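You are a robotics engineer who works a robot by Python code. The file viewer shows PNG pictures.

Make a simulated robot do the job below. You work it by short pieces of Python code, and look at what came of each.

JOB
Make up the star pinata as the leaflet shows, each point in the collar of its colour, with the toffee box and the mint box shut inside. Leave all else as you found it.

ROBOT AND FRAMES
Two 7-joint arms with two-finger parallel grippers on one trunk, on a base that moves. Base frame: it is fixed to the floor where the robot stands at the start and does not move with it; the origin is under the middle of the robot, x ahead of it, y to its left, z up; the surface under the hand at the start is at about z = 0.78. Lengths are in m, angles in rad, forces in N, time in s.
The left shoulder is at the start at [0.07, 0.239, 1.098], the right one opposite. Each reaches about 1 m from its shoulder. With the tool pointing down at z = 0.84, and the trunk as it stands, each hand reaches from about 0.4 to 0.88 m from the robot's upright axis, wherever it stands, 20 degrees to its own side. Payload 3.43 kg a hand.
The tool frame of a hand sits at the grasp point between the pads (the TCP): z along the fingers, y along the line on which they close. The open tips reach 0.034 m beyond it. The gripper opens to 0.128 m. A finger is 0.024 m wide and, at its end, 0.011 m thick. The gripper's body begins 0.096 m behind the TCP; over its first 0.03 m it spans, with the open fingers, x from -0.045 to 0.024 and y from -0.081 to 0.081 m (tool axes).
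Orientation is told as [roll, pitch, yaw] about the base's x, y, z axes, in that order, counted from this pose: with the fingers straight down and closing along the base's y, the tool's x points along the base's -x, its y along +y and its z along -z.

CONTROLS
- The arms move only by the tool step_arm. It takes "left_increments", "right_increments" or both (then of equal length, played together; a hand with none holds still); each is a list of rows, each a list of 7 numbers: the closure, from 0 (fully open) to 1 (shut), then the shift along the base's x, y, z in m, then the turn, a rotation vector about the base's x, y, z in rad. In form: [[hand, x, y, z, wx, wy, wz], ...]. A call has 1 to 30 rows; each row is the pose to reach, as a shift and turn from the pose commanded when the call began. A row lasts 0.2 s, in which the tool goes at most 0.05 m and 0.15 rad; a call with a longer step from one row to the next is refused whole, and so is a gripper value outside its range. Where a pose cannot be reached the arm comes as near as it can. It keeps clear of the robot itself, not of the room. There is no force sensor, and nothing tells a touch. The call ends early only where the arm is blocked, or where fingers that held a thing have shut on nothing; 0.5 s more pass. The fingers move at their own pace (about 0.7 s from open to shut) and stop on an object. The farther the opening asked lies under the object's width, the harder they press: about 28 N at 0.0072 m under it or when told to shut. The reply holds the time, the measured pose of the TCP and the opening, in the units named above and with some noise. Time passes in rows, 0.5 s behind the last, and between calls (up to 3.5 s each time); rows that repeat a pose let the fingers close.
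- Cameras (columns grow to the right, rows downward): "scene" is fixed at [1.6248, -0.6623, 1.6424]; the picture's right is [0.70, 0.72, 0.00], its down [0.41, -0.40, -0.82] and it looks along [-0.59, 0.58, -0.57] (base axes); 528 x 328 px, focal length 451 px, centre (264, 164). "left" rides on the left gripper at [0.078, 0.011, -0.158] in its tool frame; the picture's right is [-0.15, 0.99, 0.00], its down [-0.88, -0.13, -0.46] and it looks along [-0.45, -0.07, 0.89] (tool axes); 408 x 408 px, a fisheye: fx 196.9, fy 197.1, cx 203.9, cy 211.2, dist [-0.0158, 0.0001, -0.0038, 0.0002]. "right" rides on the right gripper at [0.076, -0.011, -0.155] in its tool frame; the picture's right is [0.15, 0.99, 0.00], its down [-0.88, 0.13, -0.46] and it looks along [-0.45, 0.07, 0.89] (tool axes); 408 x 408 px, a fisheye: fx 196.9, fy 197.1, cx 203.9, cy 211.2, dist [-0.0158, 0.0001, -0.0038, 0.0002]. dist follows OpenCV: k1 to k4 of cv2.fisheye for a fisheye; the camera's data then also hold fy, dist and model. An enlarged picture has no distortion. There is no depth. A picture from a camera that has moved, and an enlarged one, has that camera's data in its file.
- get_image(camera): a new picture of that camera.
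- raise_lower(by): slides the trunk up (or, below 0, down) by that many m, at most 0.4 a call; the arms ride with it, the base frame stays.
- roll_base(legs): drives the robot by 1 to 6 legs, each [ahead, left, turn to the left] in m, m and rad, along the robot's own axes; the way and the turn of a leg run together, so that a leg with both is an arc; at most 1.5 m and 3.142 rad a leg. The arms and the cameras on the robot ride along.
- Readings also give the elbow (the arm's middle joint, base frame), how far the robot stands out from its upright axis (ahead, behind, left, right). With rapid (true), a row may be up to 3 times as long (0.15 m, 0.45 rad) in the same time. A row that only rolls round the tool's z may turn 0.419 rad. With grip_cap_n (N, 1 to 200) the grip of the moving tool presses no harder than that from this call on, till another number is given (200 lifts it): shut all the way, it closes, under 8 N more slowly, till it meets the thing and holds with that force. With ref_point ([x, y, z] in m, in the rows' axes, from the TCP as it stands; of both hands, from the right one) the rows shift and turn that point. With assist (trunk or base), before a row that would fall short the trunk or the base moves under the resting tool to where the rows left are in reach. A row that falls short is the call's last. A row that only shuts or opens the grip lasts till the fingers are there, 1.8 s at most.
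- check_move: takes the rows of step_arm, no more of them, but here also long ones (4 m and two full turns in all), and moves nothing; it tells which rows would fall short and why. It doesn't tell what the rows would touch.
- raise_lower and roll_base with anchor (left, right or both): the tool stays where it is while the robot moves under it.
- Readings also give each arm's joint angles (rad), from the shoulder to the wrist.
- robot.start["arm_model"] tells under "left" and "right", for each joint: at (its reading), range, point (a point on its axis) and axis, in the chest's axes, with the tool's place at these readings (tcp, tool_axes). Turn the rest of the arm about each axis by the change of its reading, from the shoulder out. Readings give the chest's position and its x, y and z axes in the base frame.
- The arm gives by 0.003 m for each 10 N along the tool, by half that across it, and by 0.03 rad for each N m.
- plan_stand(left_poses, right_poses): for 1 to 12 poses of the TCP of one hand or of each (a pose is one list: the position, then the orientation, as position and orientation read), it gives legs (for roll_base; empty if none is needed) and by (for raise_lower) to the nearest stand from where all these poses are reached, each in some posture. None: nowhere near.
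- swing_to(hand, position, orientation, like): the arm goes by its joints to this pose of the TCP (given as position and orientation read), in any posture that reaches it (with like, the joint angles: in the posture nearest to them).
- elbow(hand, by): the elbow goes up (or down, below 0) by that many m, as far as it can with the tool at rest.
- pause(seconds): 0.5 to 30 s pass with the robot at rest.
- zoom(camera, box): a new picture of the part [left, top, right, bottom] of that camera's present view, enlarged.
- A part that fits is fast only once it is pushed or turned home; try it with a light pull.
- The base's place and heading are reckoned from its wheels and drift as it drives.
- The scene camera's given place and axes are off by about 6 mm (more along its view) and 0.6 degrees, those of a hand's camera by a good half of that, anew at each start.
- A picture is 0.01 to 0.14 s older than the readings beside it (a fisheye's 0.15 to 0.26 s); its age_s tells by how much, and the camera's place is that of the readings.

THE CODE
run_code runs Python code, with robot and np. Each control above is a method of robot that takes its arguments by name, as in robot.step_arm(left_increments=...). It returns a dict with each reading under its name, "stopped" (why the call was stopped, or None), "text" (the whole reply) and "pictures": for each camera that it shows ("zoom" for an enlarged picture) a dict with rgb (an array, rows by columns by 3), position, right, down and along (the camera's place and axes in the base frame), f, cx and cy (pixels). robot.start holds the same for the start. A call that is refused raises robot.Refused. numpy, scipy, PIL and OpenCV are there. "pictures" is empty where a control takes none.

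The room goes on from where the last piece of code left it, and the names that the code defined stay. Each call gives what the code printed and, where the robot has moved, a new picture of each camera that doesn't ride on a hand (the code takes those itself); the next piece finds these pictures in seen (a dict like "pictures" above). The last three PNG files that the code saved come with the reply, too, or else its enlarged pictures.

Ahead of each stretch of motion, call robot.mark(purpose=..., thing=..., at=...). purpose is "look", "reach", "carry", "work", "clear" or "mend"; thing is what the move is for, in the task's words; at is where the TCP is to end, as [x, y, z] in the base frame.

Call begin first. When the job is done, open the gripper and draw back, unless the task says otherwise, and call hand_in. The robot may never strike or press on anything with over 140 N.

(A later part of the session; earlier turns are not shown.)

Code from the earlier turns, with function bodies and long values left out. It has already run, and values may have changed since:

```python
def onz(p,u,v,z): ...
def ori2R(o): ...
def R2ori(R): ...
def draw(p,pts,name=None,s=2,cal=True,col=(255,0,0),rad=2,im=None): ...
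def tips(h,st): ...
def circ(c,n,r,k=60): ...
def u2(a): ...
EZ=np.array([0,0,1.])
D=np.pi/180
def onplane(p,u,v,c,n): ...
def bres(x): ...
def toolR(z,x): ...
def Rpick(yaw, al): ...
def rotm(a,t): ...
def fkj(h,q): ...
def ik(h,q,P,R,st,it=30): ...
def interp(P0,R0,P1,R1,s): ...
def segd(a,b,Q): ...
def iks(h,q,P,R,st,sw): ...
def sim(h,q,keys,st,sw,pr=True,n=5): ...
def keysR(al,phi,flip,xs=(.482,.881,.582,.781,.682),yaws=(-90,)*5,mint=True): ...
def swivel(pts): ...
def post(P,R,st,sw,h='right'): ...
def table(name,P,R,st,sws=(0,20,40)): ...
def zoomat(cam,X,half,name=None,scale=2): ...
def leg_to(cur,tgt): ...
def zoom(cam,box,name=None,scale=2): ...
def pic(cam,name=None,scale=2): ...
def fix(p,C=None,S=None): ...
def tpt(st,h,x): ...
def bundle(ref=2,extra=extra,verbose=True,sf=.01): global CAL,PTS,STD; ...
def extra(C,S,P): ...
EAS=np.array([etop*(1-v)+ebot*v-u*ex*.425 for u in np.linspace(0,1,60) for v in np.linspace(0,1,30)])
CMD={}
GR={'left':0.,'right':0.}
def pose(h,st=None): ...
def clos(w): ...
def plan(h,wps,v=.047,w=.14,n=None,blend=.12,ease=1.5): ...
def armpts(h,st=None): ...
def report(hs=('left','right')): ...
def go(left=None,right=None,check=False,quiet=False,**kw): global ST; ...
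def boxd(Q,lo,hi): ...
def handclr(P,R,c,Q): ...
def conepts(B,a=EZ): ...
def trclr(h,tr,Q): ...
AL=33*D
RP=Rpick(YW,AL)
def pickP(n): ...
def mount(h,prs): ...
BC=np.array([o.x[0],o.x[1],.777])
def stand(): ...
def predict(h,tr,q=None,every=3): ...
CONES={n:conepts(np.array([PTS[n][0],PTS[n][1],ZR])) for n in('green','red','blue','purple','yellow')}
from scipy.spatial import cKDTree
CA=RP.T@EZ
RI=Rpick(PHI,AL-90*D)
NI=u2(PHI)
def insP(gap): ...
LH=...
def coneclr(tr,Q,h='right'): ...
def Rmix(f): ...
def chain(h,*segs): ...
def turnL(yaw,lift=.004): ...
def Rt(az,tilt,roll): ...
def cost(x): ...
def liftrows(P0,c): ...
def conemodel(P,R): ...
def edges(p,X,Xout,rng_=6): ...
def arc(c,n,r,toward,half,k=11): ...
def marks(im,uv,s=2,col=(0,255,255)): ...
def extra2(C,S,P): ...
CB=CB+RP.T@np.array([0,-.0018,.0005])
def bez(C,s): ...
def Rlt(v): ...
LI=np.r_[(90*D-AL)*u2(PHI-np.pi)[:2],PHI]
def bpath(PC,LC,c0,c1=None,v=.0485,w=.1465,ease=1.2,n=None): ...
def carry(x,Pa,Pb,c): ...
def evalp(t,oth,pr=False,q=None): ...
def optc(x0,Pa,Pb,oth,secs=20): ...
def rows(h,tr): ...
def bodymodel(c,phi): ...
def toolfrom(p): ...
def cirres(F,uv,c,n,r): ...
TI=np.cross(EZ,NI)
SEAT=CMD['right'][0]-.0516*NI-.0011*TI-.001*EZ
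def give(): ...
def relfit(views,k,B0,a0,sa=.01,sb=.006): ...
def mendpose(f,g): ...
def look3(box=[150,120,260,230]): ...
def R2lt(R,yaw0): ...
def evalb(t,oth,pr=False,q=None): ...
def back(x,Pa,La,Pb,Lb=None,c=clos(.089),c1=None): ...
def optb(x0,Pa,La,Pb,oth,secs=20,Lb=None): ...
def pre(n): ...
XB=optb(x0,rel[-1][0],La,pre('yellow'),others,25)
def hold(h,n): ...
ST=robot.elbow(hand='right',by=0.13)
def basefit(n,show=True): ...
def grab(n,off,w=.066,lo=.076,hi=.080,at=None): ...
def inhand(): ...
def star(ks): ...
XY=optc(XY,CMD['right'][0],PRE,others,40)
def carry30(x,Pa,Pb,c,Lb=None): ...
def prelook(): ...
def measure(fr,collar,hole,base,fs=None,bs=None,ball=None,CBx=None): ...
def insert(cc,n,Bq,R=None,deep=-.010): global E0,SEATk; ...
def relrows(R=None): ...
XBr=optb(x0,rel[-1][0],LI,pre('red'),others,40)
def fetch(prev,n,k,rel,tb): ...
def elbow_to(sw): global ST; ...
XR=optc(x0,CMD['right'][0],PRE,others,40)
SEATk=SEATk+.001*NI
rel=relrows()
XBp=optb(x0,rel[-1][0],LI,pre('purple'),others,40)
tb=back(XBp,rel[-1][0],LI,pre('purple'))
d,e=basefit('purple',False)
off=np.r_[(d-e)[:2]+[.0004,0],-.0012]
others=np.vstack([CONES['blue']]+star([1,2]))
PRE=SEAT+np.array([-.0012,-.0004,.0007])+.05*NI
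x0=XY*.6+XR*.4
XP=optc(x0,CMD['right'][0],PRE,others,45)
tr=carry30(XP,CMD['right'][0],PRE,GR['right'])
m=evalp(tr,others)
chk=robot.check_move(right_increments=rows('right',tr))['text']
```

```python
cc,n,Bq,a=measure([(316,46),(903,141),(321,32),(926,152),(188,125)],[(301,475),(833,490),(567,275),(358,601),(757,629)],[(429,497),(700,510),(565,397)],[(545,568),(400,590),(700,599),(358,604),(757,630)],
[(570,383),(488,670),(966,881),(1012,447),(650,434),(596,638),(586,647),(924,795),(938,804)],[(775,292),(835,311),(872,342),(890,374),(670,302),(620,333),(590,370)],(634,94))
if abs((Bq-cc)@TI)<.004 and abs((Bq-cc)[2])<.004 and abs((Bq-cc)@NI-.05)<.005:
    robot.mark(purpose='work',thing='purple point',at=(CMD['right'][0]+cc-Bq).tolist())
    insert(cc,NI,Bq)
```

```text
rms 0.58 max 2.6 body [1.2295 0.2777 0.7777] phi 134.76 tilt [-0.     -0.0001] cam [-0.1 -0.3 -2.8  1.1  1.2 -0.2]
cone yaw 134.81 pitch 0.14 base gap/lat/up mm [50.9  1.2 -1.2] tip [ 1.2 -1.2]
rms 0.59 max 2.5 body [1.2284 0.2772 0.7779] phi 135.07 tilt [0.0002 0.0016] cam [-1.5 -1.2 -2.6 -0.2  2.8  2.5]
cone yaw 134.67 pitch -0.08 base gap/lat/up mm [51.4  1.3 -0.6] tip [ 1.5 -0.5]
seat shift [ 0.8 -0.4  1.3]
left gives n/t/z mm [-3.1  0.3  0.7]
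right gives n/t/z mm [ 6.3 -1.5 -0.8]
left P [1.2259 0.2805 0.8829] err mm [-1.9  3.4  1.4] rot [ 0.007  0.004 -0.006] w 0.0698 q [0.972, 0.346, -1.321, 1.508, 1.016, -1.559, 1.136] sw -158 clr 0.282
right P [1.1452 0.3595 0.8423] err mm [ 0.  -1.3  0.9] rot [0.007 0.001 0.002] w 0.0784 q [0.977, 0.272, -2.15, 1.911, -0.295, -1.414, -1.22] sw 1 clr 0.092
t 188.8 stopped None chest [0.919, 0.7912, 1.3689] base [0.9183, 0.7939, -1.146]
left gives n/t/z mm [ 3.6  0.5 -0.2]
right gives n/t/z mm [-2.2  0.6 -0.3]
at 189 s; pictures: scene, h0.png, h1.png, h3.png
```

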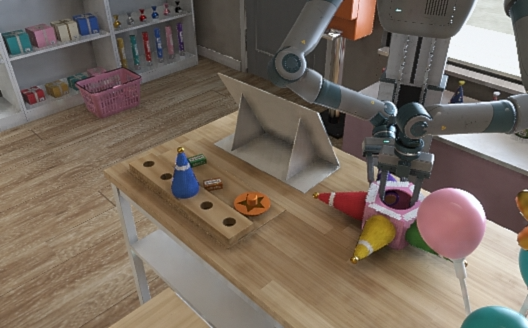

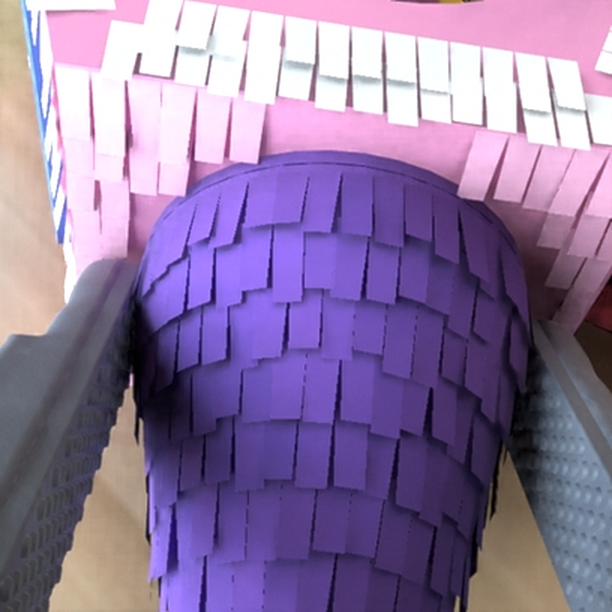

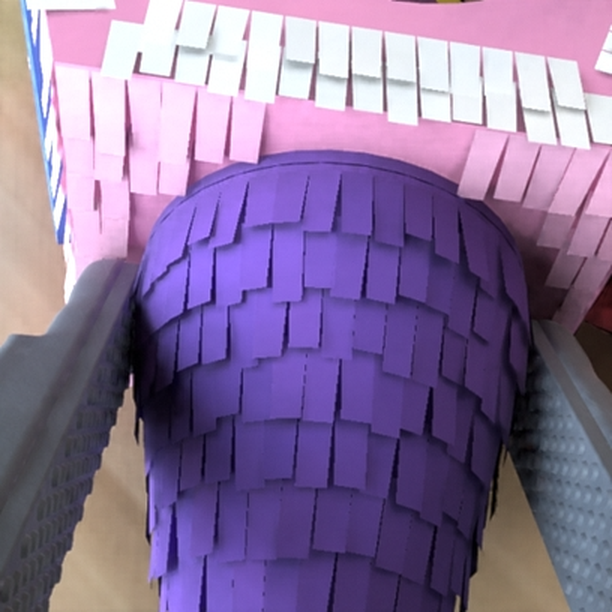

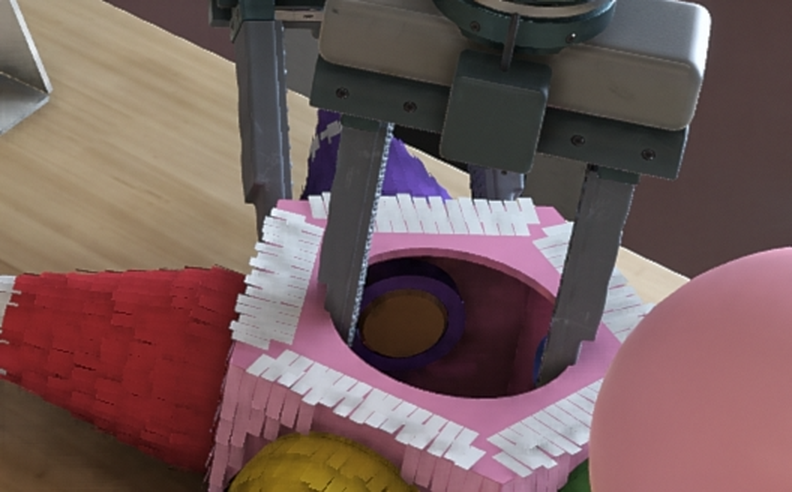

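```python
bias=SEATk-(cc-RI@CB);print(bias)
rel=relrows();others=CONES['blue']
x0=(XBp*.5+XBr*.5)
XBb=optb(x0,rel[-1][0],LI,pre('blue'),others,40);tb=back(XBb,rel[-1][0],LI,pre('blue'));m=evalb(tb,others);print(len(tb),m)
PHI2=122*D;RI2=rotm(u2(PHI2),-28*D)@Rpick(PHI2,AL-90*D);SEAT2=np.array([1.2284,.2777,.8278])+.0772*u2(PHI2)-RI2@CB+bias
table('blue ins',SEAT2+.05*u2(PHI2),RI2,stand(),sws=(-5,5,15));print('easel',handclr(SEAT2+.05*u2(PHI2),RI2,.4,EAS))
LOOP=np.array([BC+rotm(EZ,PHI2)@np.array([x,-y,.05]) for x,y in [(.0737,.0457),(.078,.0473),(.0829,.049),(.0877,.0507),(.0924,.0524),(.096,.0545),(.0999,.0573),(.1016,.0648)]])
print('loop centre line',handclr(SEAT2,RI2,clos(.0785),LOOP),handclr(SEAT2,RI2,clos(.089),LOOP))
if len(tb)<=30 and m[0]>.045 and m[1]>.04 and m[5]>.028 and m[3]>.09 and handclr(SEAT2+.05*u2(PHI2),RI2,.4,EAS)>.045 and fetch('purple','blue',4-13/72,rel,tb):
    predict('right',[(pickP('blue')+[0,0,z],RP,0) for z in (.12,.08,.04,0)])
    basefit('blue');zoomat('scene',BC+[-.05,-.03,.05],50,'s.png',2)
```

```text
[ 0.0018 -0.0014 -0.0007]
[ 0.8567  0.1417  1.232   0.9781  0.4733  1.1639  0.3867 -0.315  -0.4502 -0.5221  0.322   1.0683] 2.2279903691663754
30 [ 0.0511  0.0453  0.1027  0.0989 -0.      0.0393  0.0196]
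blue ins| 2.2 -0.5 1.5 -0.7  90| 2.3 -0.4 1.5 -0.5  94| 2.5 -0.3 1.6 -0.4 109 J2 0.09 J4 1.93
easel 0.083235001926567
loop centre line 0.008946615153039223 0.00911757562913791
left P [1.2292 0.2787 0.8825] err mm [1.4 1.6 1. ] rot [ 0.001  0.001 -0.003] w 0.0698 q [0.867, 0.316, -1.147, 1.51, 0.895, -1.662, 2.089] sw -149 clr 0.284
right P [ 0.7292 -0.0618  1.0161] err mm [0.  2.1 0.2] rot [ 0.002  0.001 -0.002] w 0.0884 q [1.023, 1.08, -1.194, 1.6, 0.834, -1.115, 1.005] sw -4 clr 0.197
t 197.8 stopped None chest [0.9176, 0.7892, 1.3699] base [0.9183, 0.7939, -1.146]
0 e 0.000 [ 0.95  1.04 -1.22  1.53  0.78 -1.03  1.03] sw -2 clr 0.161
3 e 0.000 [ 0.82  0.92 -1.26  1.3   0.67 -0.82  1.07] sw 1 clr 0.078
blue base seen - map [ 1.1 -0.4] res [ 0.   0.2 -0.1 -0.1 -0.   0.2 -0.1 -0.  -0.1 -0.   0.2] cam tool err [ 1.3  2.2 -0.2]
at 198 s; pictures: scene, h1.png, s.png
```

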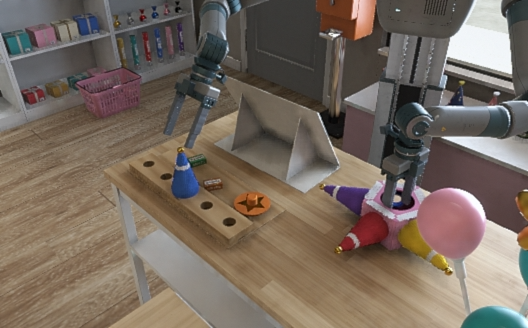

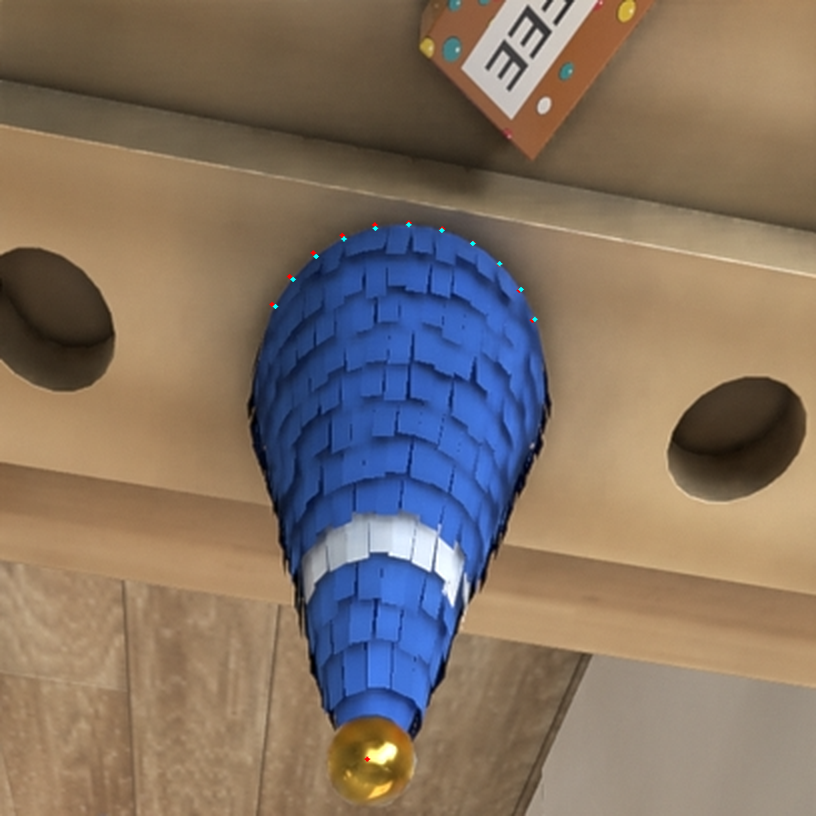

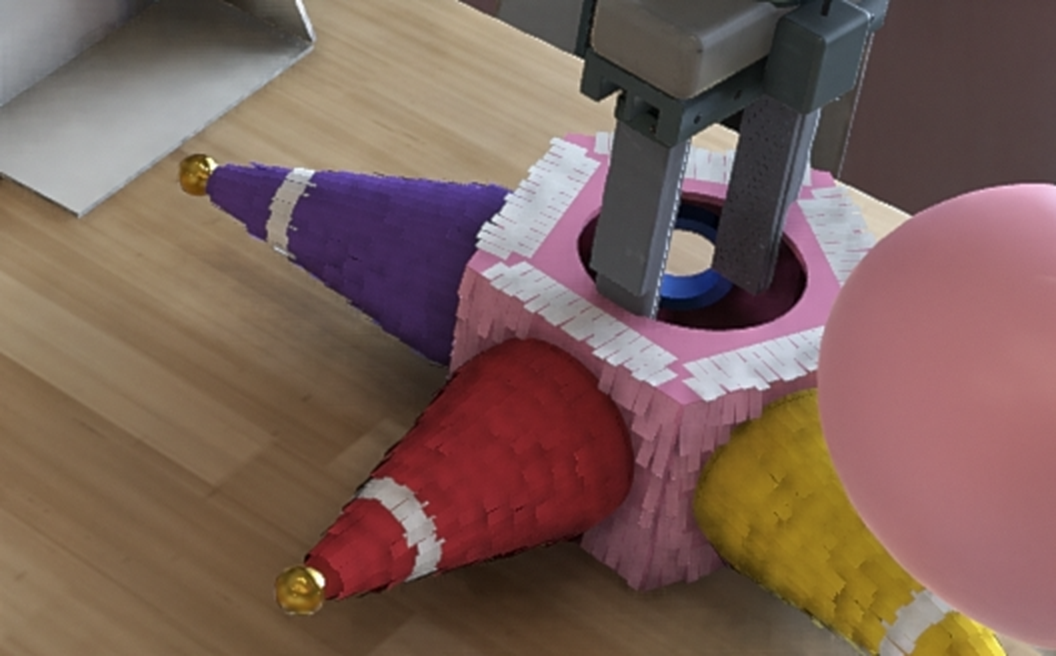

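```python
elbow_to(12)
TB1=zoomat('right',[.745,.017,.805],35,'t1.png')
d,e=basefit('blue',False)
off=np.r_[(d-e)[:2]+[.0006,0],-.0012];print(off)
PHI=PHI2;NI=u2(PHI);TI=np.cross(EZ,NI);RI=RI2;SEAT=SEAT2;LI=R2lt(RI,PHI);print(LI)
Bod=np.vstack([BC+.077*NI+a*TI+z*EZ for a in np.linspace(-.055,.055,12) for z in np.linspace(0,.1,11)]+[LOOP]);TB=cKDTree(Bod)
if np.abs(off[:2]-[.0015,-.0025]).max()<.003:
    ok=grab('blue',off);inhand()
```

```text
elbow by 0.0646408458291361 [ 1.39  1.09 -1.75  1.58  0.92 -0.94  1.16]
right P [ 0.7292 -0.0616  1.0159] err mm [0.  2.3 0. ] rot [ 0.002  0.003 -0.003] w 0.0884 q [1.398, 1.098, -1.742, 1.6, 0.918, -0.948, 1.169] sw 12 clr 0.223
t 201.6 stopped None chest [0.9177, 0.7892, 1.3704] base [0.9183, 0.7939, -1.146]
blue base seen - map [ 0.1 -0.8] res [-0.   0.1  0.1  0.1 -0.  -0.2 -0.   0.1 -0.2  0.   0.3] cam tool err [ 1.2  2.3 -0.3]
[-0.0005 -0.003  -0.0012]
[ 0.8063 -0.702   1.8602]
left P [1.2292 0.2787 0.8824] err mm [1.4 1.6 0.9] rot [ 0.001 -0.    -0.003] w 0.0698 q [0.867, 0.314, -1.147, 1.51, 0.894, -1.662, 2.089] sw -149 clr 0.283
right P [ 0.7271 -0.0605  0.8477] err mm [-1.6  3.2  2.2] rot [ 0.002  0.003 -0.001] w 0.0784 q [1.143, 0.937, -1.805, 1.318, 0.733, -0.667, 1.337] sw 21 clr 0.110
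t 204.2 stopped None chest [0.9179, 0.7892, 1.37] base [0.9183, 0.7939, -1.146]
left P [1.2292 0.2787 0.8824] err mm [1.4 1.6 0.9] rot [ 0.001 -0.    -0.003] w 0.0698 q [0.869, 0.316, -1.147, 1.511, 0.895, -1.665, 2.089] sw -149 clr 0.284
right P [ 0.7269 -0.0624  1.0463] err mm [-1.8  1.3  0.8] rot [0.002 0.001 0.001] w 0.0784 q [1.477, 1.122, -1.765, 1.635, 0.969, -0.986, 1.138] sw 11 clr 0.247
t 206.4 stopped None chest [0.9179, 0.7899, 1.3686] base [0.9183, 0.7939, -1.146]
at 206 s; pictures: scene, t1.png, h3.png, h1.png
```

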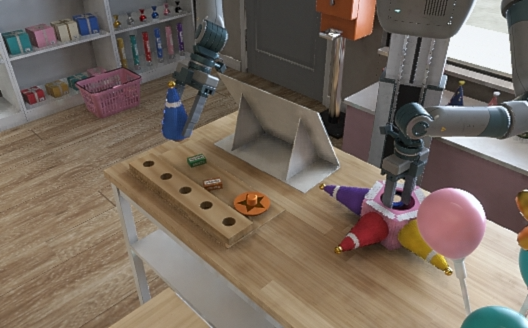

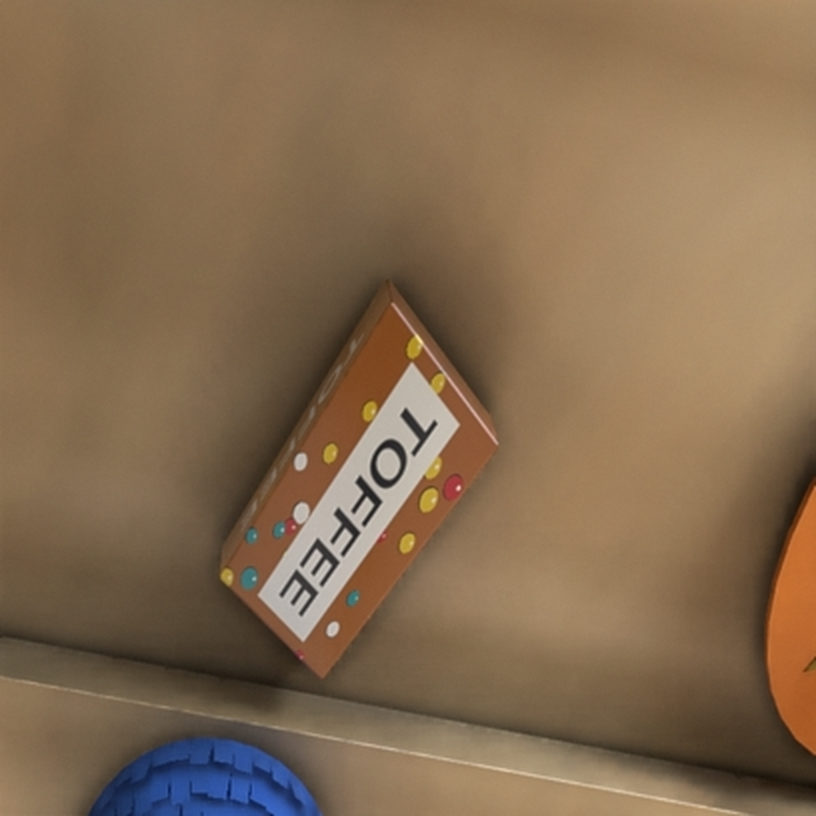

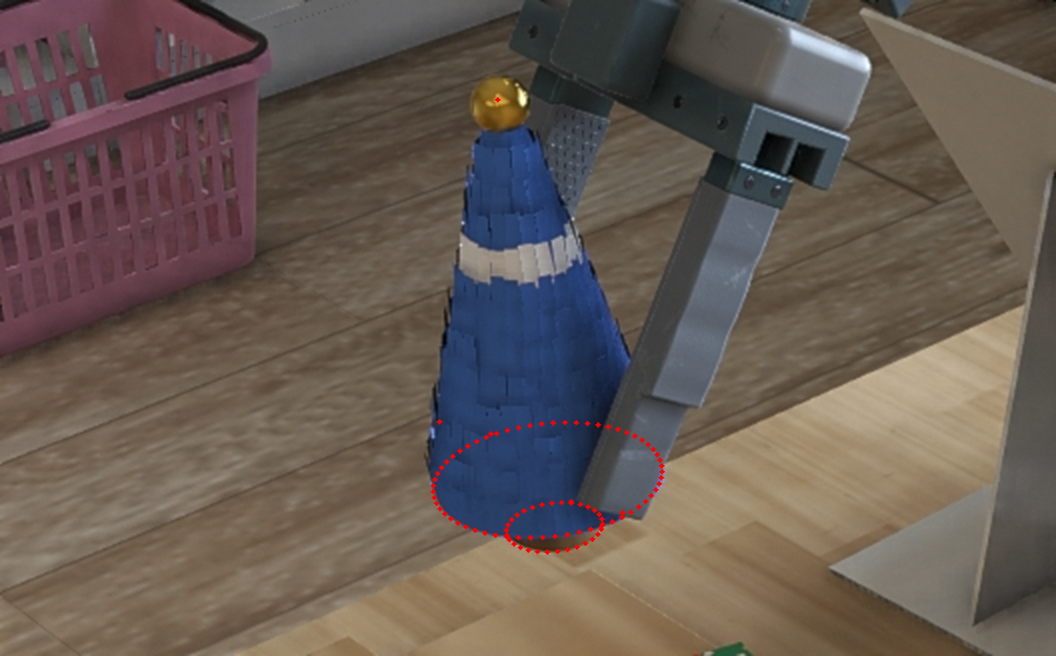

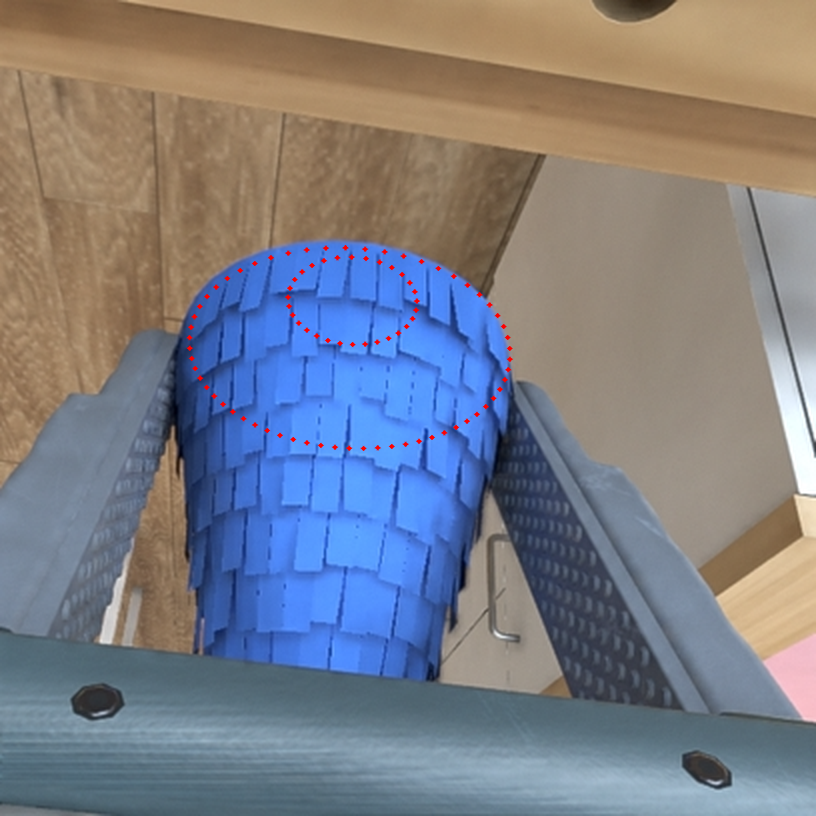

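```python
others=np.vstack(star([1,2,4]))
PRE=SEAT+.051*NI
x0=XP*.5+XR*.5;x0[8]-=.15;x0[11]-=.3
XBl=optc(x0,CMD['right'][0],PRE,others,50)
tr=carry30(XBl,CMD['right'][0],PRE,GR['right']);m=evalp(tr,others,True);print(bpath.T,m,trclr('right',tr,others).min());predict('right',tr,every=7)
chk=robot.check_move(right_increments=rows('right',tr))['text'];print(chk)
if m[0]>.045 and m[1]>.04 and m[5]>.04 and m[6]>.02 and chk.startswith('every'):
    go(right=tr);H1,H3=prelook();H2=zoomat('left',BC+.1*NI+.05*EZ,60,'h2.png',2)
```

```text
[ 0.8913  0.1676  1.2433  0.9828  0.4545  1.2301  0.4518 -0.5858 -0.4545 -0.6353  0.4979  0.6575] 2.1669244702366823
[[134 125 129 142 142 121 104  88  77  66  59  55  56  58  64  75  86  95 104 112 117 122 126 119 105  94  86  83]
 [367 344 325 310 294 276 253 233 216 198 181 162 145 130 113  96  77  66  58  52  51  53  61  65  71  72  78  82]
 [838 710 601 510 434 371 320 279 246 220 199 182 167 154 142 131 119 109 103 102 111 133 171 228 304 402 520 578]
 [250 262 275 288 302 316 329 340 348 354 358 359 357 352 346 337 325 310 292 272 250 227 204 182 161 143 129 124]
 [  0   0   0   0   0   0   0   0   0   0   0   0   0   0   0   0   0   0   0   0   0   0   0   0   0   0   0   0]
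 [392 372 355 338 325 316 308 299 292 288 283 276 269 262 254 239 221 202 183 162 143 126 111  93  79  68  64  60]
 [530 502 476 449 426 406 388 368 350 333 318 301 281 263 244 226 204 182 159 134 111  92  74  58  45  37  30  27]]
25.823958172745588 [ 0.0552  0.0507  0.1023  0.1241 -0.0001  0.0597  0.0273] 72
0 e 0.000 [ 1.48  1.12 -1.77  1.67  0.97 -0.99  1.11] sw 11 clr 0.250
7 e 0.000 [ 1.77  1.03 -1.78  2.23  1.26 -1.4   0.57] sw 6 clr 0.340
14 e 0.000 [ 1.75  0.62 -1.79  2.37  1.46 -1.44  0.14] sw 11 clr 0.346
21 e 0.000 [ 1.45  0.25 -2.12  2.38  0.6  -1.43 -0.18] sw 15 clr 0.227
27 e 0.000 [ 1.13 -0.   -2.56  1.93 -0.25 -1.64 -0.27] sw 23 clr 0.124
every row is in reach
left P [1.2301 0.2794 0.8823] err mm [2.3 2.3 0.8] rot [ 0.     0.    -0.003] w 0.0698 q [0.867, 0.314, -1.148, 1.51, 0.892, -1.663, 2.091] sw -148 clr 0.284
right P [1.1379 0.4156 0.8412] err mm [1.2 2.3 1.6] rot [0.    0.004 0.003] w 0.0784 q [0.948, 0.209, -2.281, 1.948, -0.429, -1.531, -0.597] sw 1 clr 0.092
t 215.1 stopped None chest [0.9192, 0.7922, 1.3694] base [0.9183, 0.7939, -1.146]
at 216 s; pictures: scene, h1.png, h3.png, h2.png
```

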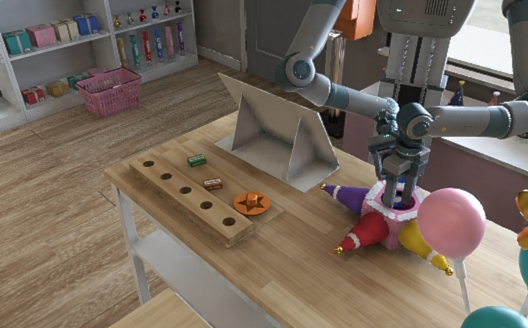

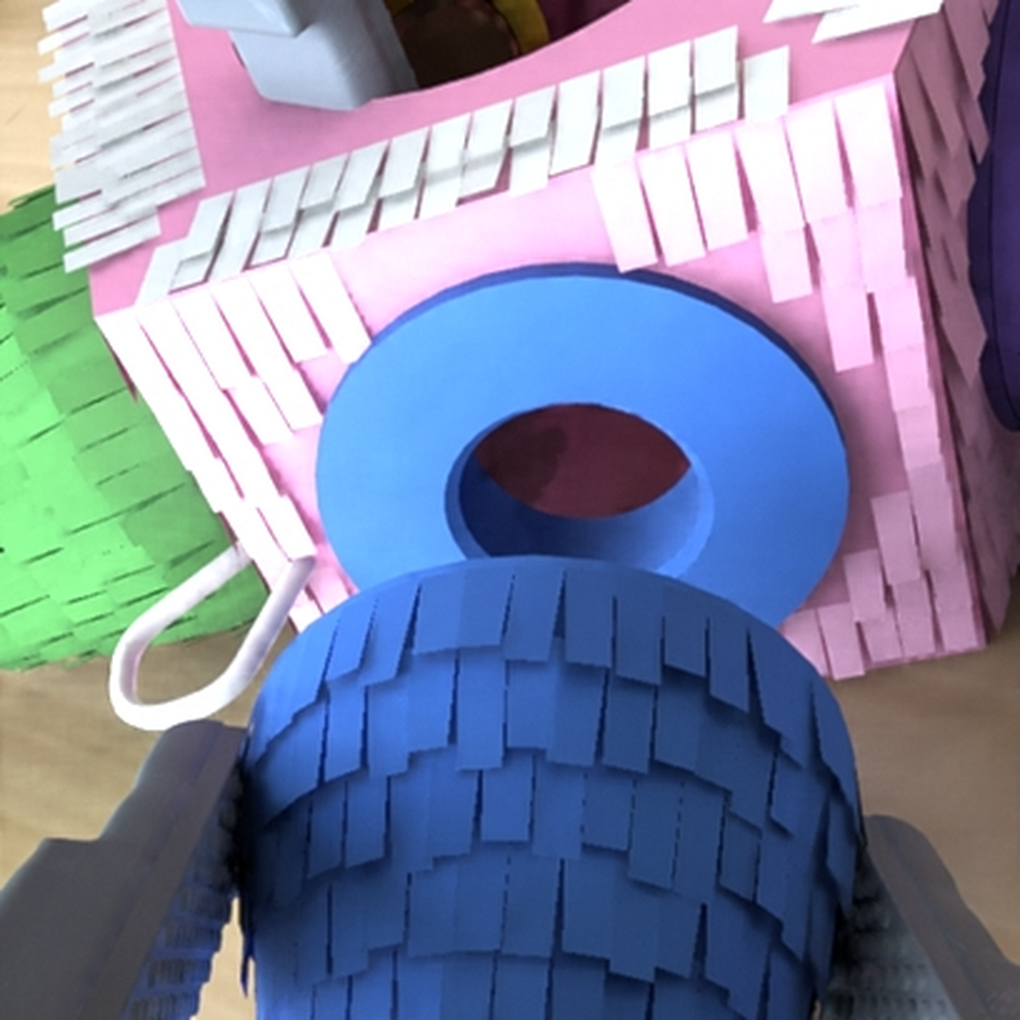

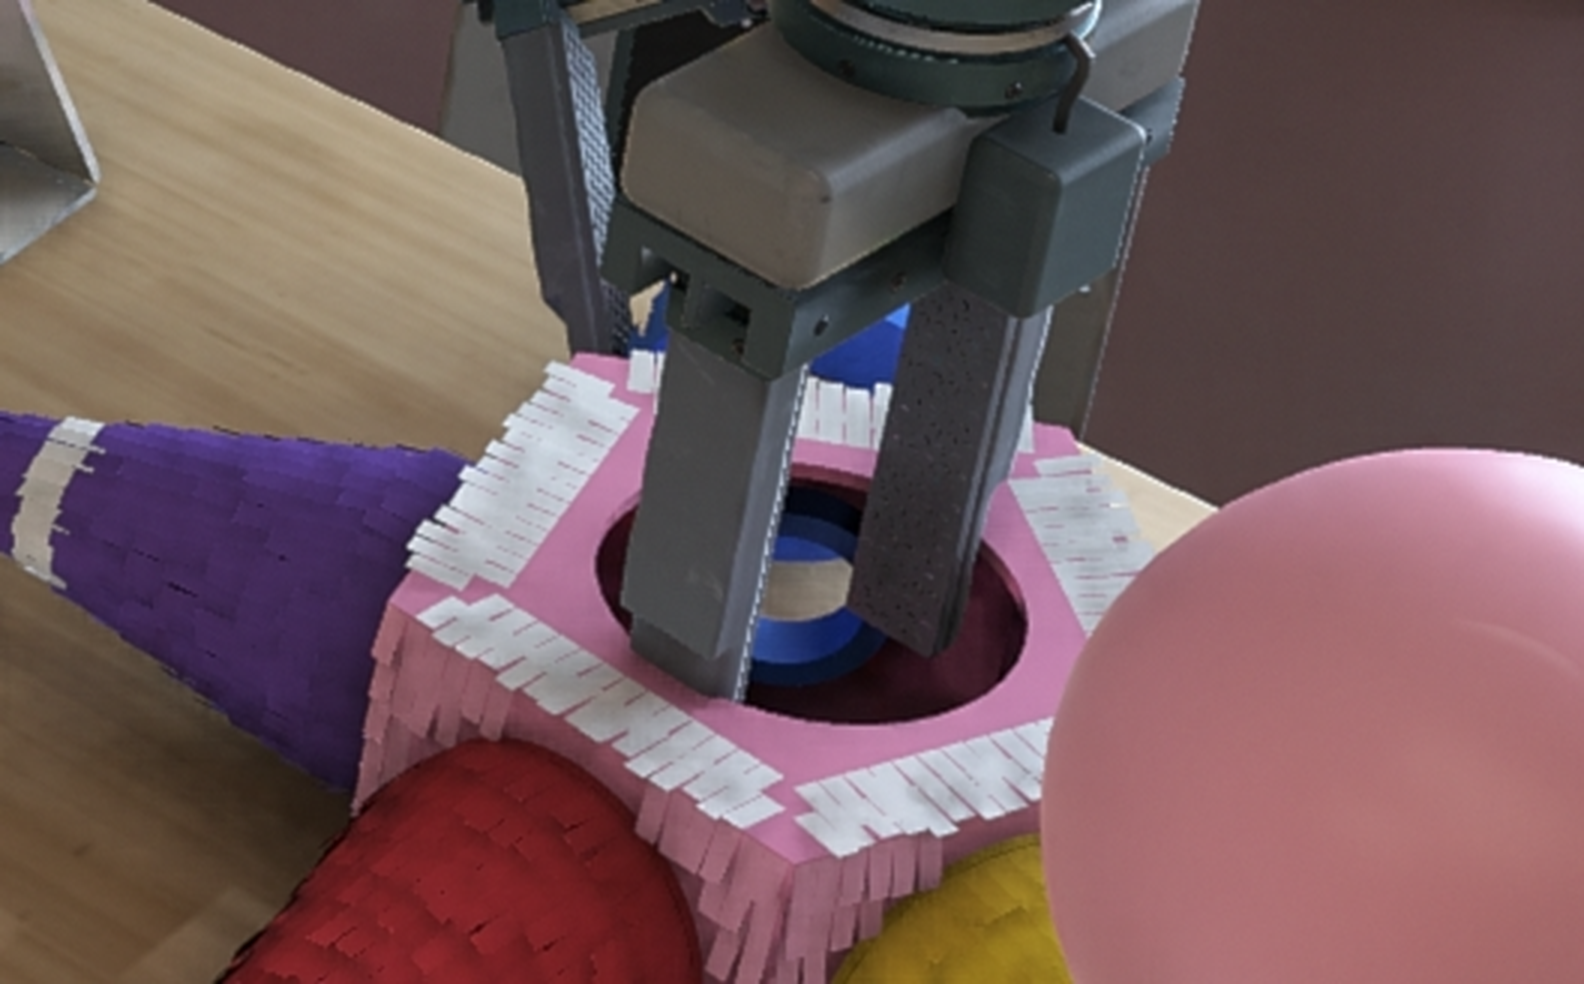

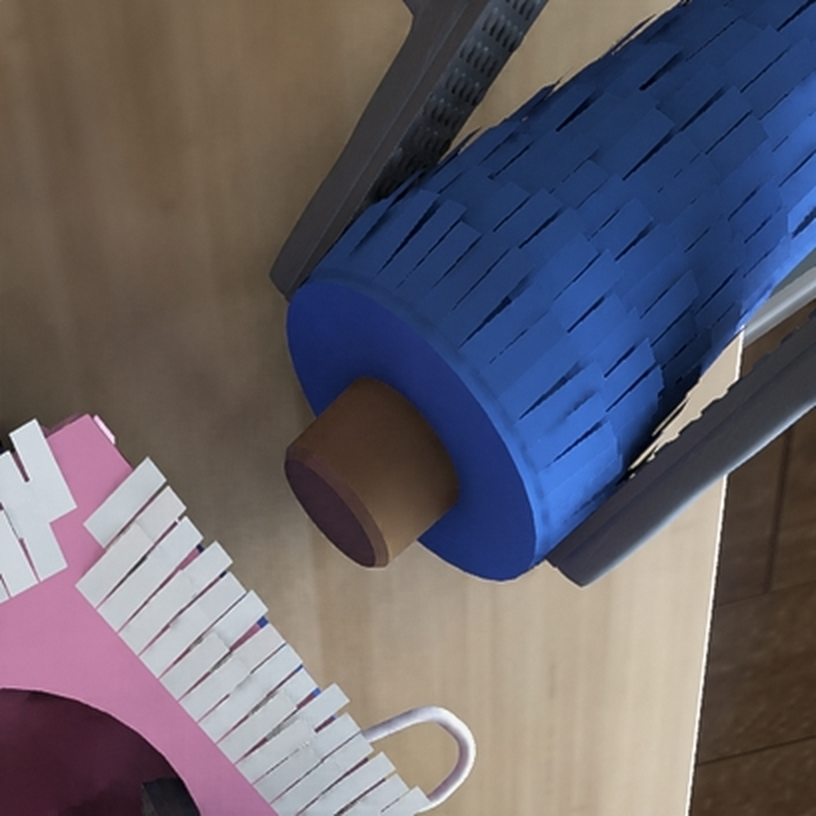

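```python
v=[(H1,2.5,dict(feat=dict(f_g_y=(202,200),f_g_b=(737,26),f_y_g=(206,186),f_b_g=(764,23),v_gy=(94,319),v_bg=(892,73)),collar=[(316,480),(850,490),(585,276),(360,590),(777,625)],hole=[(445,500),(714,510),(582,401)],base=[(540,555),(400,577),(700,587),(358,594),(777,629)])),
(H3,3,dict(feat=dict(v_bg=(577,352),v_pb=(387,600),v_rp=(794,866),f_b_g=(640,410),f_b_p=(507,589),f_p_b=(495,595),f_p_r=(783,777),f_r_p=(795,787),v_gy=(1071,428)),base=[(885,320),(903,334)])),
(H2,2,dict(feat=dict(v_bg=(89,413),f_g_b=(75,586),f_b_g=(68,566)),base=[(287,325),(325,280),(400,312),(470,385),(520,470),(534,555),(500,581),(440,558),(300,385)]))]
P,R=toolfrom(H1);relfit(v[:1],0,P+R@CB,R@CA);cc,n,Bq,a=relfit(v,0,P+R@CB,R@CA,sa=.02)
if abs((Bq-cc)@TI)<.004 and abs((Bq-cc)[2])<.004 and abs((Bq-cc)@NI-.05)<.005:
    robot.mark(purpose='work',thing='blue point',at=(CMD['right'][0]+cc-Bq).tolist())
    insert(cc,NI,Bq);zoomat('left',BC+.08*NI+.05*EZ,55,'h3.png',1.5)
```

```text
rms 0.43 max 1.4 body [1.2304 0.2777 0.7777] phi 122.05 tilt [ 0.0014 -0.0003] cam [-0.1  0.  -2.9 -1.   1.7 -0. ]
cone yaw 122.22 pitch 0.18 base gap/lat/up mm [50.  -1.1  0.2] tip [-1.2  0.1]
rms 0.49 max 1.5 body [1.2291 0.2777 0.7777] phi 121.99 tilt [0.0003 0.0011] cam [-1.6  0.  -3.2 -3.   1.1  1.8]
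cone yaw 121.26 pitch 0.13 base gap/lat/up mm [50.1 -0.1  0.1] tip [0.2 0. ]
seat shift [-0.5  0.7 -0.1]
left gives n/t/z mm [-4.   1.5  1.4]
right gives n/t/z mm [6.6 2.  0.4]
left P [1.2262 0.2803 0.882 ] err mm [-1.6  3.2  0.5] rot [ 0.002  0.002 -0.001] w 0.0698 q [0.866, 0.314, -1.147, 1.513, 0.894, -1.663, 2.094] sw -148 clr 0.283
right P [1.161  0.3738 0.8401] err mm [ 0.7 -1.6  0.6] rot [0.002 0.001 0.007] w 0.0784 q [0.96, 0.248, -2.187, 1.874, -0.41, -1.389, -0.642] sw 2 clr 0.092
t 219.0 stopped None chest [0.9191, 0.792, 1.3696] base [0.9183, 0.7939, -1.146]
left gives n/t/z mm [ 2.8  2.8 -0.3]
right gives n/t/z mm [-3.   2.5 -1. ]
at 219 s; pictures: scene, h0.png, h1.png, h3.png
```

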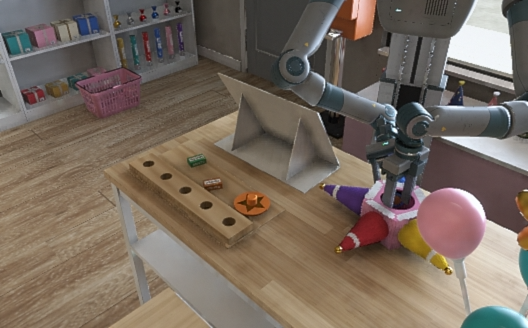

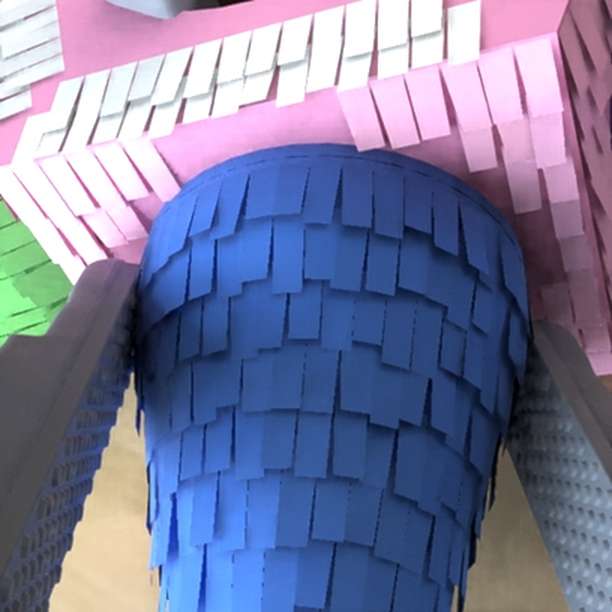

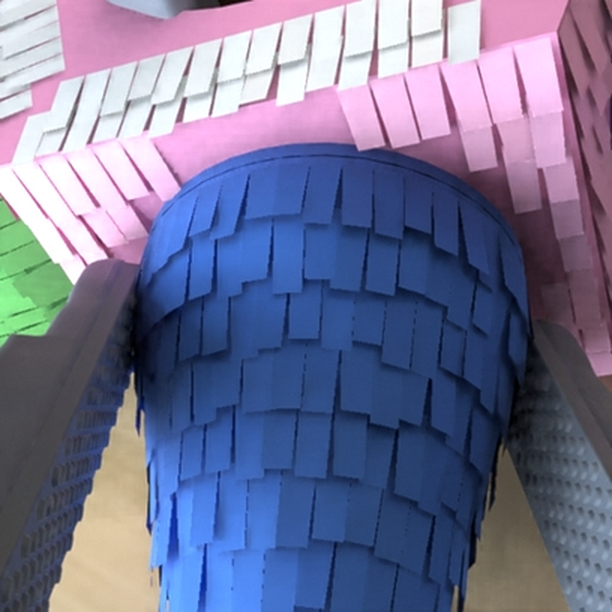

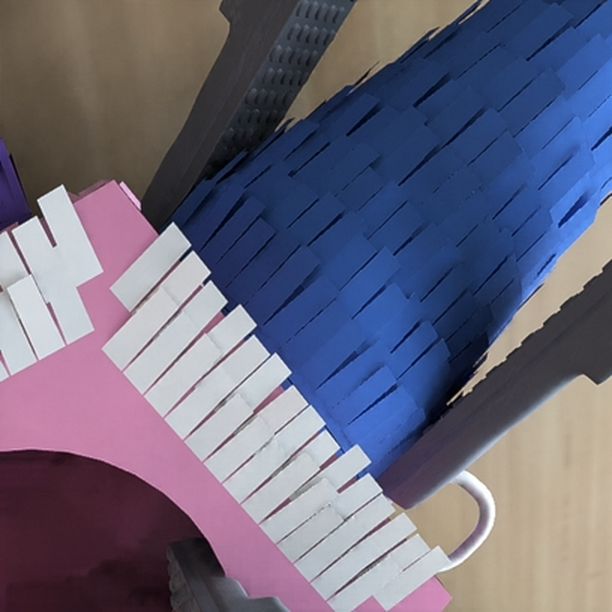

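```python
def boxpose(pf):
    C=np.array([PTS[pf+s] for s in('_nr','_nl','_fl','_fr')]);d=C[1]-C[0]+C[2]-C[3];print(pf,C.mean(0),np.linalg.norm(C[1]-C[0]),np.linalg.norm(C[2]-C[1]),np.arctan2(d[1],d[0])/D);return C.mean(0),np.arctan2(d[1],d[0])-np.pi
MC,MY=boxpose('m');TC,TY=boxpose('t');print(PTS['tray_nl'],PTS['tray_fl'])
print([onz(fix(TB1),u/2,v/2,.805) for u,v in [(391,303),(497,446),(323,679),(219,575)]])
ZT=.7842
def boxP(C): return np.array([C[0],C[1],ZT+.004+.034])+[.001,-.0018,-.001]
up=rotm(NI,-28*D)@EZ;Pm=SEATk+.001*NI
rel=[(Pm,RI,GR['right']),(Pm,RI,clos(.089)),(Pm+.012*NI+.008*up,RI,clos(.089)),(Pm+.025*NI+.035*up,RI,clos(.089))]
Lm=np.array([0,0,MY]);Pb=boxP(MC)+[0,-.01,.15];others=np.vstack(star([1,4]))
x0=XBl.copy();x0[:3]=[.68,.0,1.25];x0[6:9]=[0,0,-.7]
XM=optb(x0,rel[-1][0],LI,Pb,others,50,Lm);tb=back(XM,rel[-1][0],LI,Pb,Lm,c1=clos(.058));m=evalb(tb,others,True);print(len(tb),m)
q=predict('right',rel+tb,every=8);td=[(boxP(MC)+[0,0,z],Rlt(Lm),clos(.058)) for z in (.1,.05,0)];predict('right',td,q);print([handclr(*t,EAS) for t in td])
```

```text
m [0.6028 0.0579 0.8047] 0.05494823271265977 0.03546743332266841 77.23228117634963
t [0.7452 0.0171 0.8048] 0.05541148449614081 0.03523711918278989 62.76746279077213
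[0.4677 0.0906 0.7837] [0.9761 0.1118 0.7835]
[array([0.7415, 0.0502, 0.805 ]), array([0.7729, 0.0346, 0.805 ]), array([ 0.7491, -0.0147,  0.805 ]), array([0.7167, 0.001 , 0.805 ])]
[ 0.6495  0.0997  1.2671  1.0108  0.5192  1.156   0.1757  0.0661 -0.9625 -0.7751  0.2714  0.7666] 2.2645224177712833
[[  79   91  106  114  113  108  108  113  118  104   83   67   61   56   54   55   60   66   71   64   62   60   66   81  101  125  136  104   90]
 [  58   63   57   52   50   48   51   63   75   88  108  134  161  191  223  256  277  293  310  329  345  363  383  404  425  437  449  460  465]
 [ 461  360  279  217  172  141  121  108  102  101  103  111  123  141  166  199  238  286  340  400  467  539  615  695  779  865  952 1039 1075]
 [  96  103  110  117  124  130  136  143  150  159  168  179  191  203  215  226  238  250  263  275  282  285  283  277  267  252  232  204  191]
 [   0    0    0    0    0    0    0    0    0    0    0    0    0    0    0    0    0    0    0    0    0    0    0    0    0    0    0    0    0]
 [  49   71   95  119  140  152  163  177  193  210  226  242  254  266  282  300  319  334  341  347  355  364  373  384  394  399  404  408  408]
 [  17   30   49   72   92  112  133  156  180  206  235  265  296  328  358  379  398  418  437  455  474  493  513  532  547  561  572  582  580]]
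29 [ 0.0538  0.0477  0.1008  0.0961 -0.      0.0494  0.0174]
0 e 0.000 [ 0.96  0.24 -2.18  1.85 -0.4  -1.38 -0.63] sw 2 clr 0.092
8 e 0.000 [ 1.07  0.35 -1.81  2.34  0.41 -1.7  -0.62] sw -10 clr 0.124
16 e 0.000 [ 1.15  0.65 -1.17  2.39  1.45 -2.    0.07] sw -20 clr 0.191
24 e 0.000 [ 1.11  1.18 -0.98  2.04  1.53 -1.88  0.39] sw -14 clr 0.282
32 e 0.000 [ 0.86  1.19 -1.02  1.44  1.34 -1.43  0.84] sw -3 clr 0.191
0 e 0.000 [ 0.79  1.17 -1.04  1.41  1.32 -1.33  0.84] sw 0 clr 0.154
2 e 0.000 [ 0.7   1.04 -1.08  1.21  1.28 -1.17  0.77] sw 3 clr 0.082
[np.float64(0.053541676331253264), np.float64(0.05108057926706872), np.float64(0.05641810579235458)]
at 219 s; pictures: none, as the robot has not moved
```

```python
robot.mark(purpose='clear',thing='blue point',at=rel[-1][0].tolist())
Pq,Rq=CMD['left']
ok=go(right=rel,left=hold('left',3)+[(Pq,Rq,clos(.054))],quiet=True)
K1=zoomat('left',BC+.08*NI+.05*EZ,55,'h1.png',1.5)
LPARK=np.array([1.42,.47,1.06])
tl=hold('left',9)+plan('left',[(Pq+[0,0,.10],Rq,clos(.054)),(LPARK,Rpick(-75*D,0),0.)],v=.04,blend=.06)
print(len(tl),np.round([t[0]-Pq for t in tl[9:15]],3))
chk=robot.check_move(right_increments=rows('right',tb))['text'];chl=robot.check_move(left_increments=rows('left',tl))['text'];print(chk,chl)
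if ok and chk.startswith('every') and chl.startswith('every'):
    robot.mark(purpose='reach',thing='mint box',at=boxP(MC).tolist())
    go(left=tl,right=tb);predict('right',td)
    H1=zoomat('right',MC,50);draw(H1,[PTS['m'+s] for s in('_nr','_nl','_fl','_fr')],'h1.png');print((toolfrom(H1)[0]-CMD['right'][0])*1000)
    L6=zoomat('left',BC+[0,0,.05],100,'l.png')
```

```text
22 [[-0.     0.     0.013]
 [-0.     0.     0.052]
 [ 0.002  0.002  0.087]
 [ 0.016  0.016  0.107]
 [ 0.037  0.037  0.115]
 [ 0.058  0.059  0.124]]
every row is in reach every row is in reach
left P [1.4204 0.4724 1.0621] err mm [0.4 2.4 2.1] rot [0.001 0.002 0.001] w 0.1279 q [1.072, 1.028, -1.131, 2.105, 1.354, -1.696, 0.845] sw -169 clr 0.576
right P [0.602  0.0479 0.9729] err mm [-1.8  1.8  1.7] rot [ 0.001  0.002 -0.   ] w 0.0575 q [1.223, 1.243, -1.534, 1.463, 1.487, -1.267, 0.876] sw 10 clr 0.212
t 228.8 stopped None chest [0.9188, 0.7912, 1.3701] base [0.9183, 0.7939, -1.146]
0 e 0.000 [ 1.14  1.2  -1.57  1.41  1.48 -1.16  0.88] sw 14 clr 0.172
2 e 0.000 [ 1.    1.08 -1.6   1.21  1.5  -0.98  0.81] sw 20 clr 0.105
[-0.6355  3.1479  2.2296]
at 229 s; pictures: scene, h1.png, l.png
```

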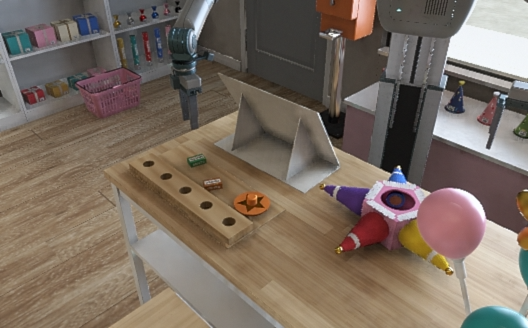

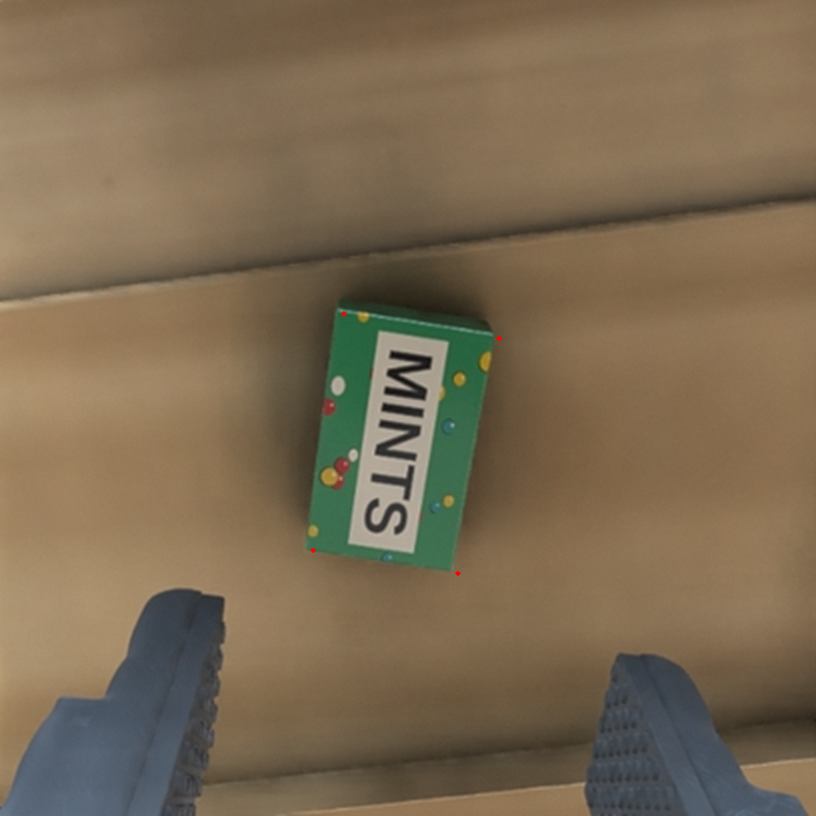

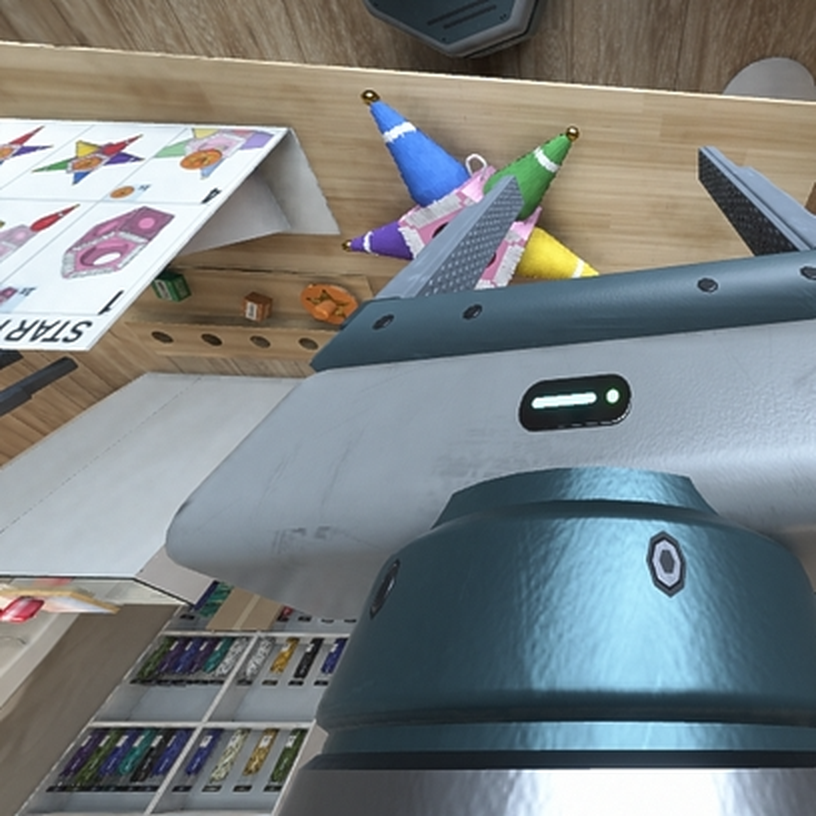

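```python
BC=np.array([1.2285,.2778,.7776]);RD=Rpick(-95*D,0);STAR=np.vstack(star(range(5))+[circ(BC+.1*EZ,EZ,r_,40) for r_ in (.046,.07,.093)])
def takebox(C,yaw,name):
    P=boxP(C);R=Rpick(yaw,0);Pa=CMD['right'][0];H=Pa[2]-P[2]
    zs=[z for z in (H-.015,H-.055,H-.1) if z>.035]+[.02,.005,0];fs=([.3,.75]+[1]*9)
    t=[(np.r_[Pa[:2]+(P-Pa)[:2]*f,P[2]+z],R,clos(.054)) for z,f in zip(zs,fs)]+[(P,R,clos(.026))]
    if not go(right=t,quiet=True): return False
    report(('right',))
    if not .031<ST['right_grip_width']<.037: return False
    c=GR['right'];top=BC+[0,0,.1+.038+.03]
    tr=plan('right',[(P+[0.01,-.005,.11],R,c),([1.06,.08,.965],interp(P,R,P,RD,.7)[1],c),(top,RD,c)],v=.045,blend=.1)
    cl=trclr('right',tr,EAS);cs=trclr('right',tr,STAR);print(cl,cs);predict('right',tr,every=4)
    chk=robot.check_move(right_increments=rows('right',tr))['text'];print(chk)
    if cl.min()>35 and cs.min()>25 and chk.startswith('every'):
        robot.mark(purpose='carry',thing=name,at=(BC+[0,0,.043 if name[0]=='m' else .064]).tolist());return go(right=tr)
def overlook():
    global H1,H3
    H1=zoom('right',[130,110,290,270]);H3=zoomat('scene',BC+[0,0,.11],32);P,R=toolfrom(H1);print('tool err',(P-CMD['right'][0])*1000)
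    draw(H1,circ(BC+.1*EZ,EZ,.0456),'h1.png',col=(0,255,255));draw(H3,np.vstack([circ(BC+.1*EZ,EZ,.0456),tips('right',ST)]),'h3.png',col=(0,255,255))
if takebox(MC,MY,'mint box'): overlook()
```

```text
right P [0.6028 0.0583 0.8245] err mm [-1.   2.2  3.3] rot [ 0.004  0.001 -0.   ] w 0.035 q [1.011, 1.096, -1.6, 1.239, 1.491, -0.99, 0.819] sw 20 clr 0.107
t 230.8 stopped None chest [0.9188, 0.7917, 1.3699] base [0.9183, 0.7939, -1.146]
[ 53  53  55  58  64  67  70  72  75  77  80  83  90 106 103 103 113 136 161 181] [358 363 372 362 332 294 258 226 197 175 162 157 151 127  88  54  42  38  36  36]
0 e 0.000 [ 1.02  1.1  -1.6   1.24  1.49 -1.01  0.82] sw 19 clr 0.115
4 e 0.000 [ 1.2   1.1  -1.57  1.49  1.43 -1.23  1.04] sw 10 clr 0.187
8 e 0.000 [ 1.26  0.81 -1.58  1.48  1.38 -1.33  1.29] sw 3 clr 0.200
12 e 0.000 [ 1.3   0.47 -1.57  1.28  1.38 -1.39  1.39] sw -1 clr 0.208
16 e 0.000 [ 1.28  0.24 -1.6   1.35  1.32 -1.42  1.67] sw -4 clr 0.181
19 e 0.000 [ 1.26  0.08 -1.62  1.34  1.28 -1.43  1.8 ] sw -6 clr 0.181
every row is in reach
left P [1.4219 0.4718 1.0623] err mm [1.9 1.8 2.3] rot [0.001 0.003 0.001] w 0.1279 q [1.073, 1.03, -1.131, 2.108, 1.356, -1.7, 0.848] sw -169 clr 0.578
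right P [1.2272 0.277  0.9479] err mm [-1.3 -0.8  2.3] rot [-0.002  0.001 -0.006] w 0.035 q [1.26, 0.091, -1.609, 1.377, 1.274, -1.447, 1.827] sw -7 clr 0.181
t 236.1 stopped None chest [0.9207, 0.7917, 1.3693] base [0.9183, 0.7939, -1.146]
tool err [-1.1206  0.1007  1.227 ]
at 236 s; pictures: scene, h1.png, h3.png
```

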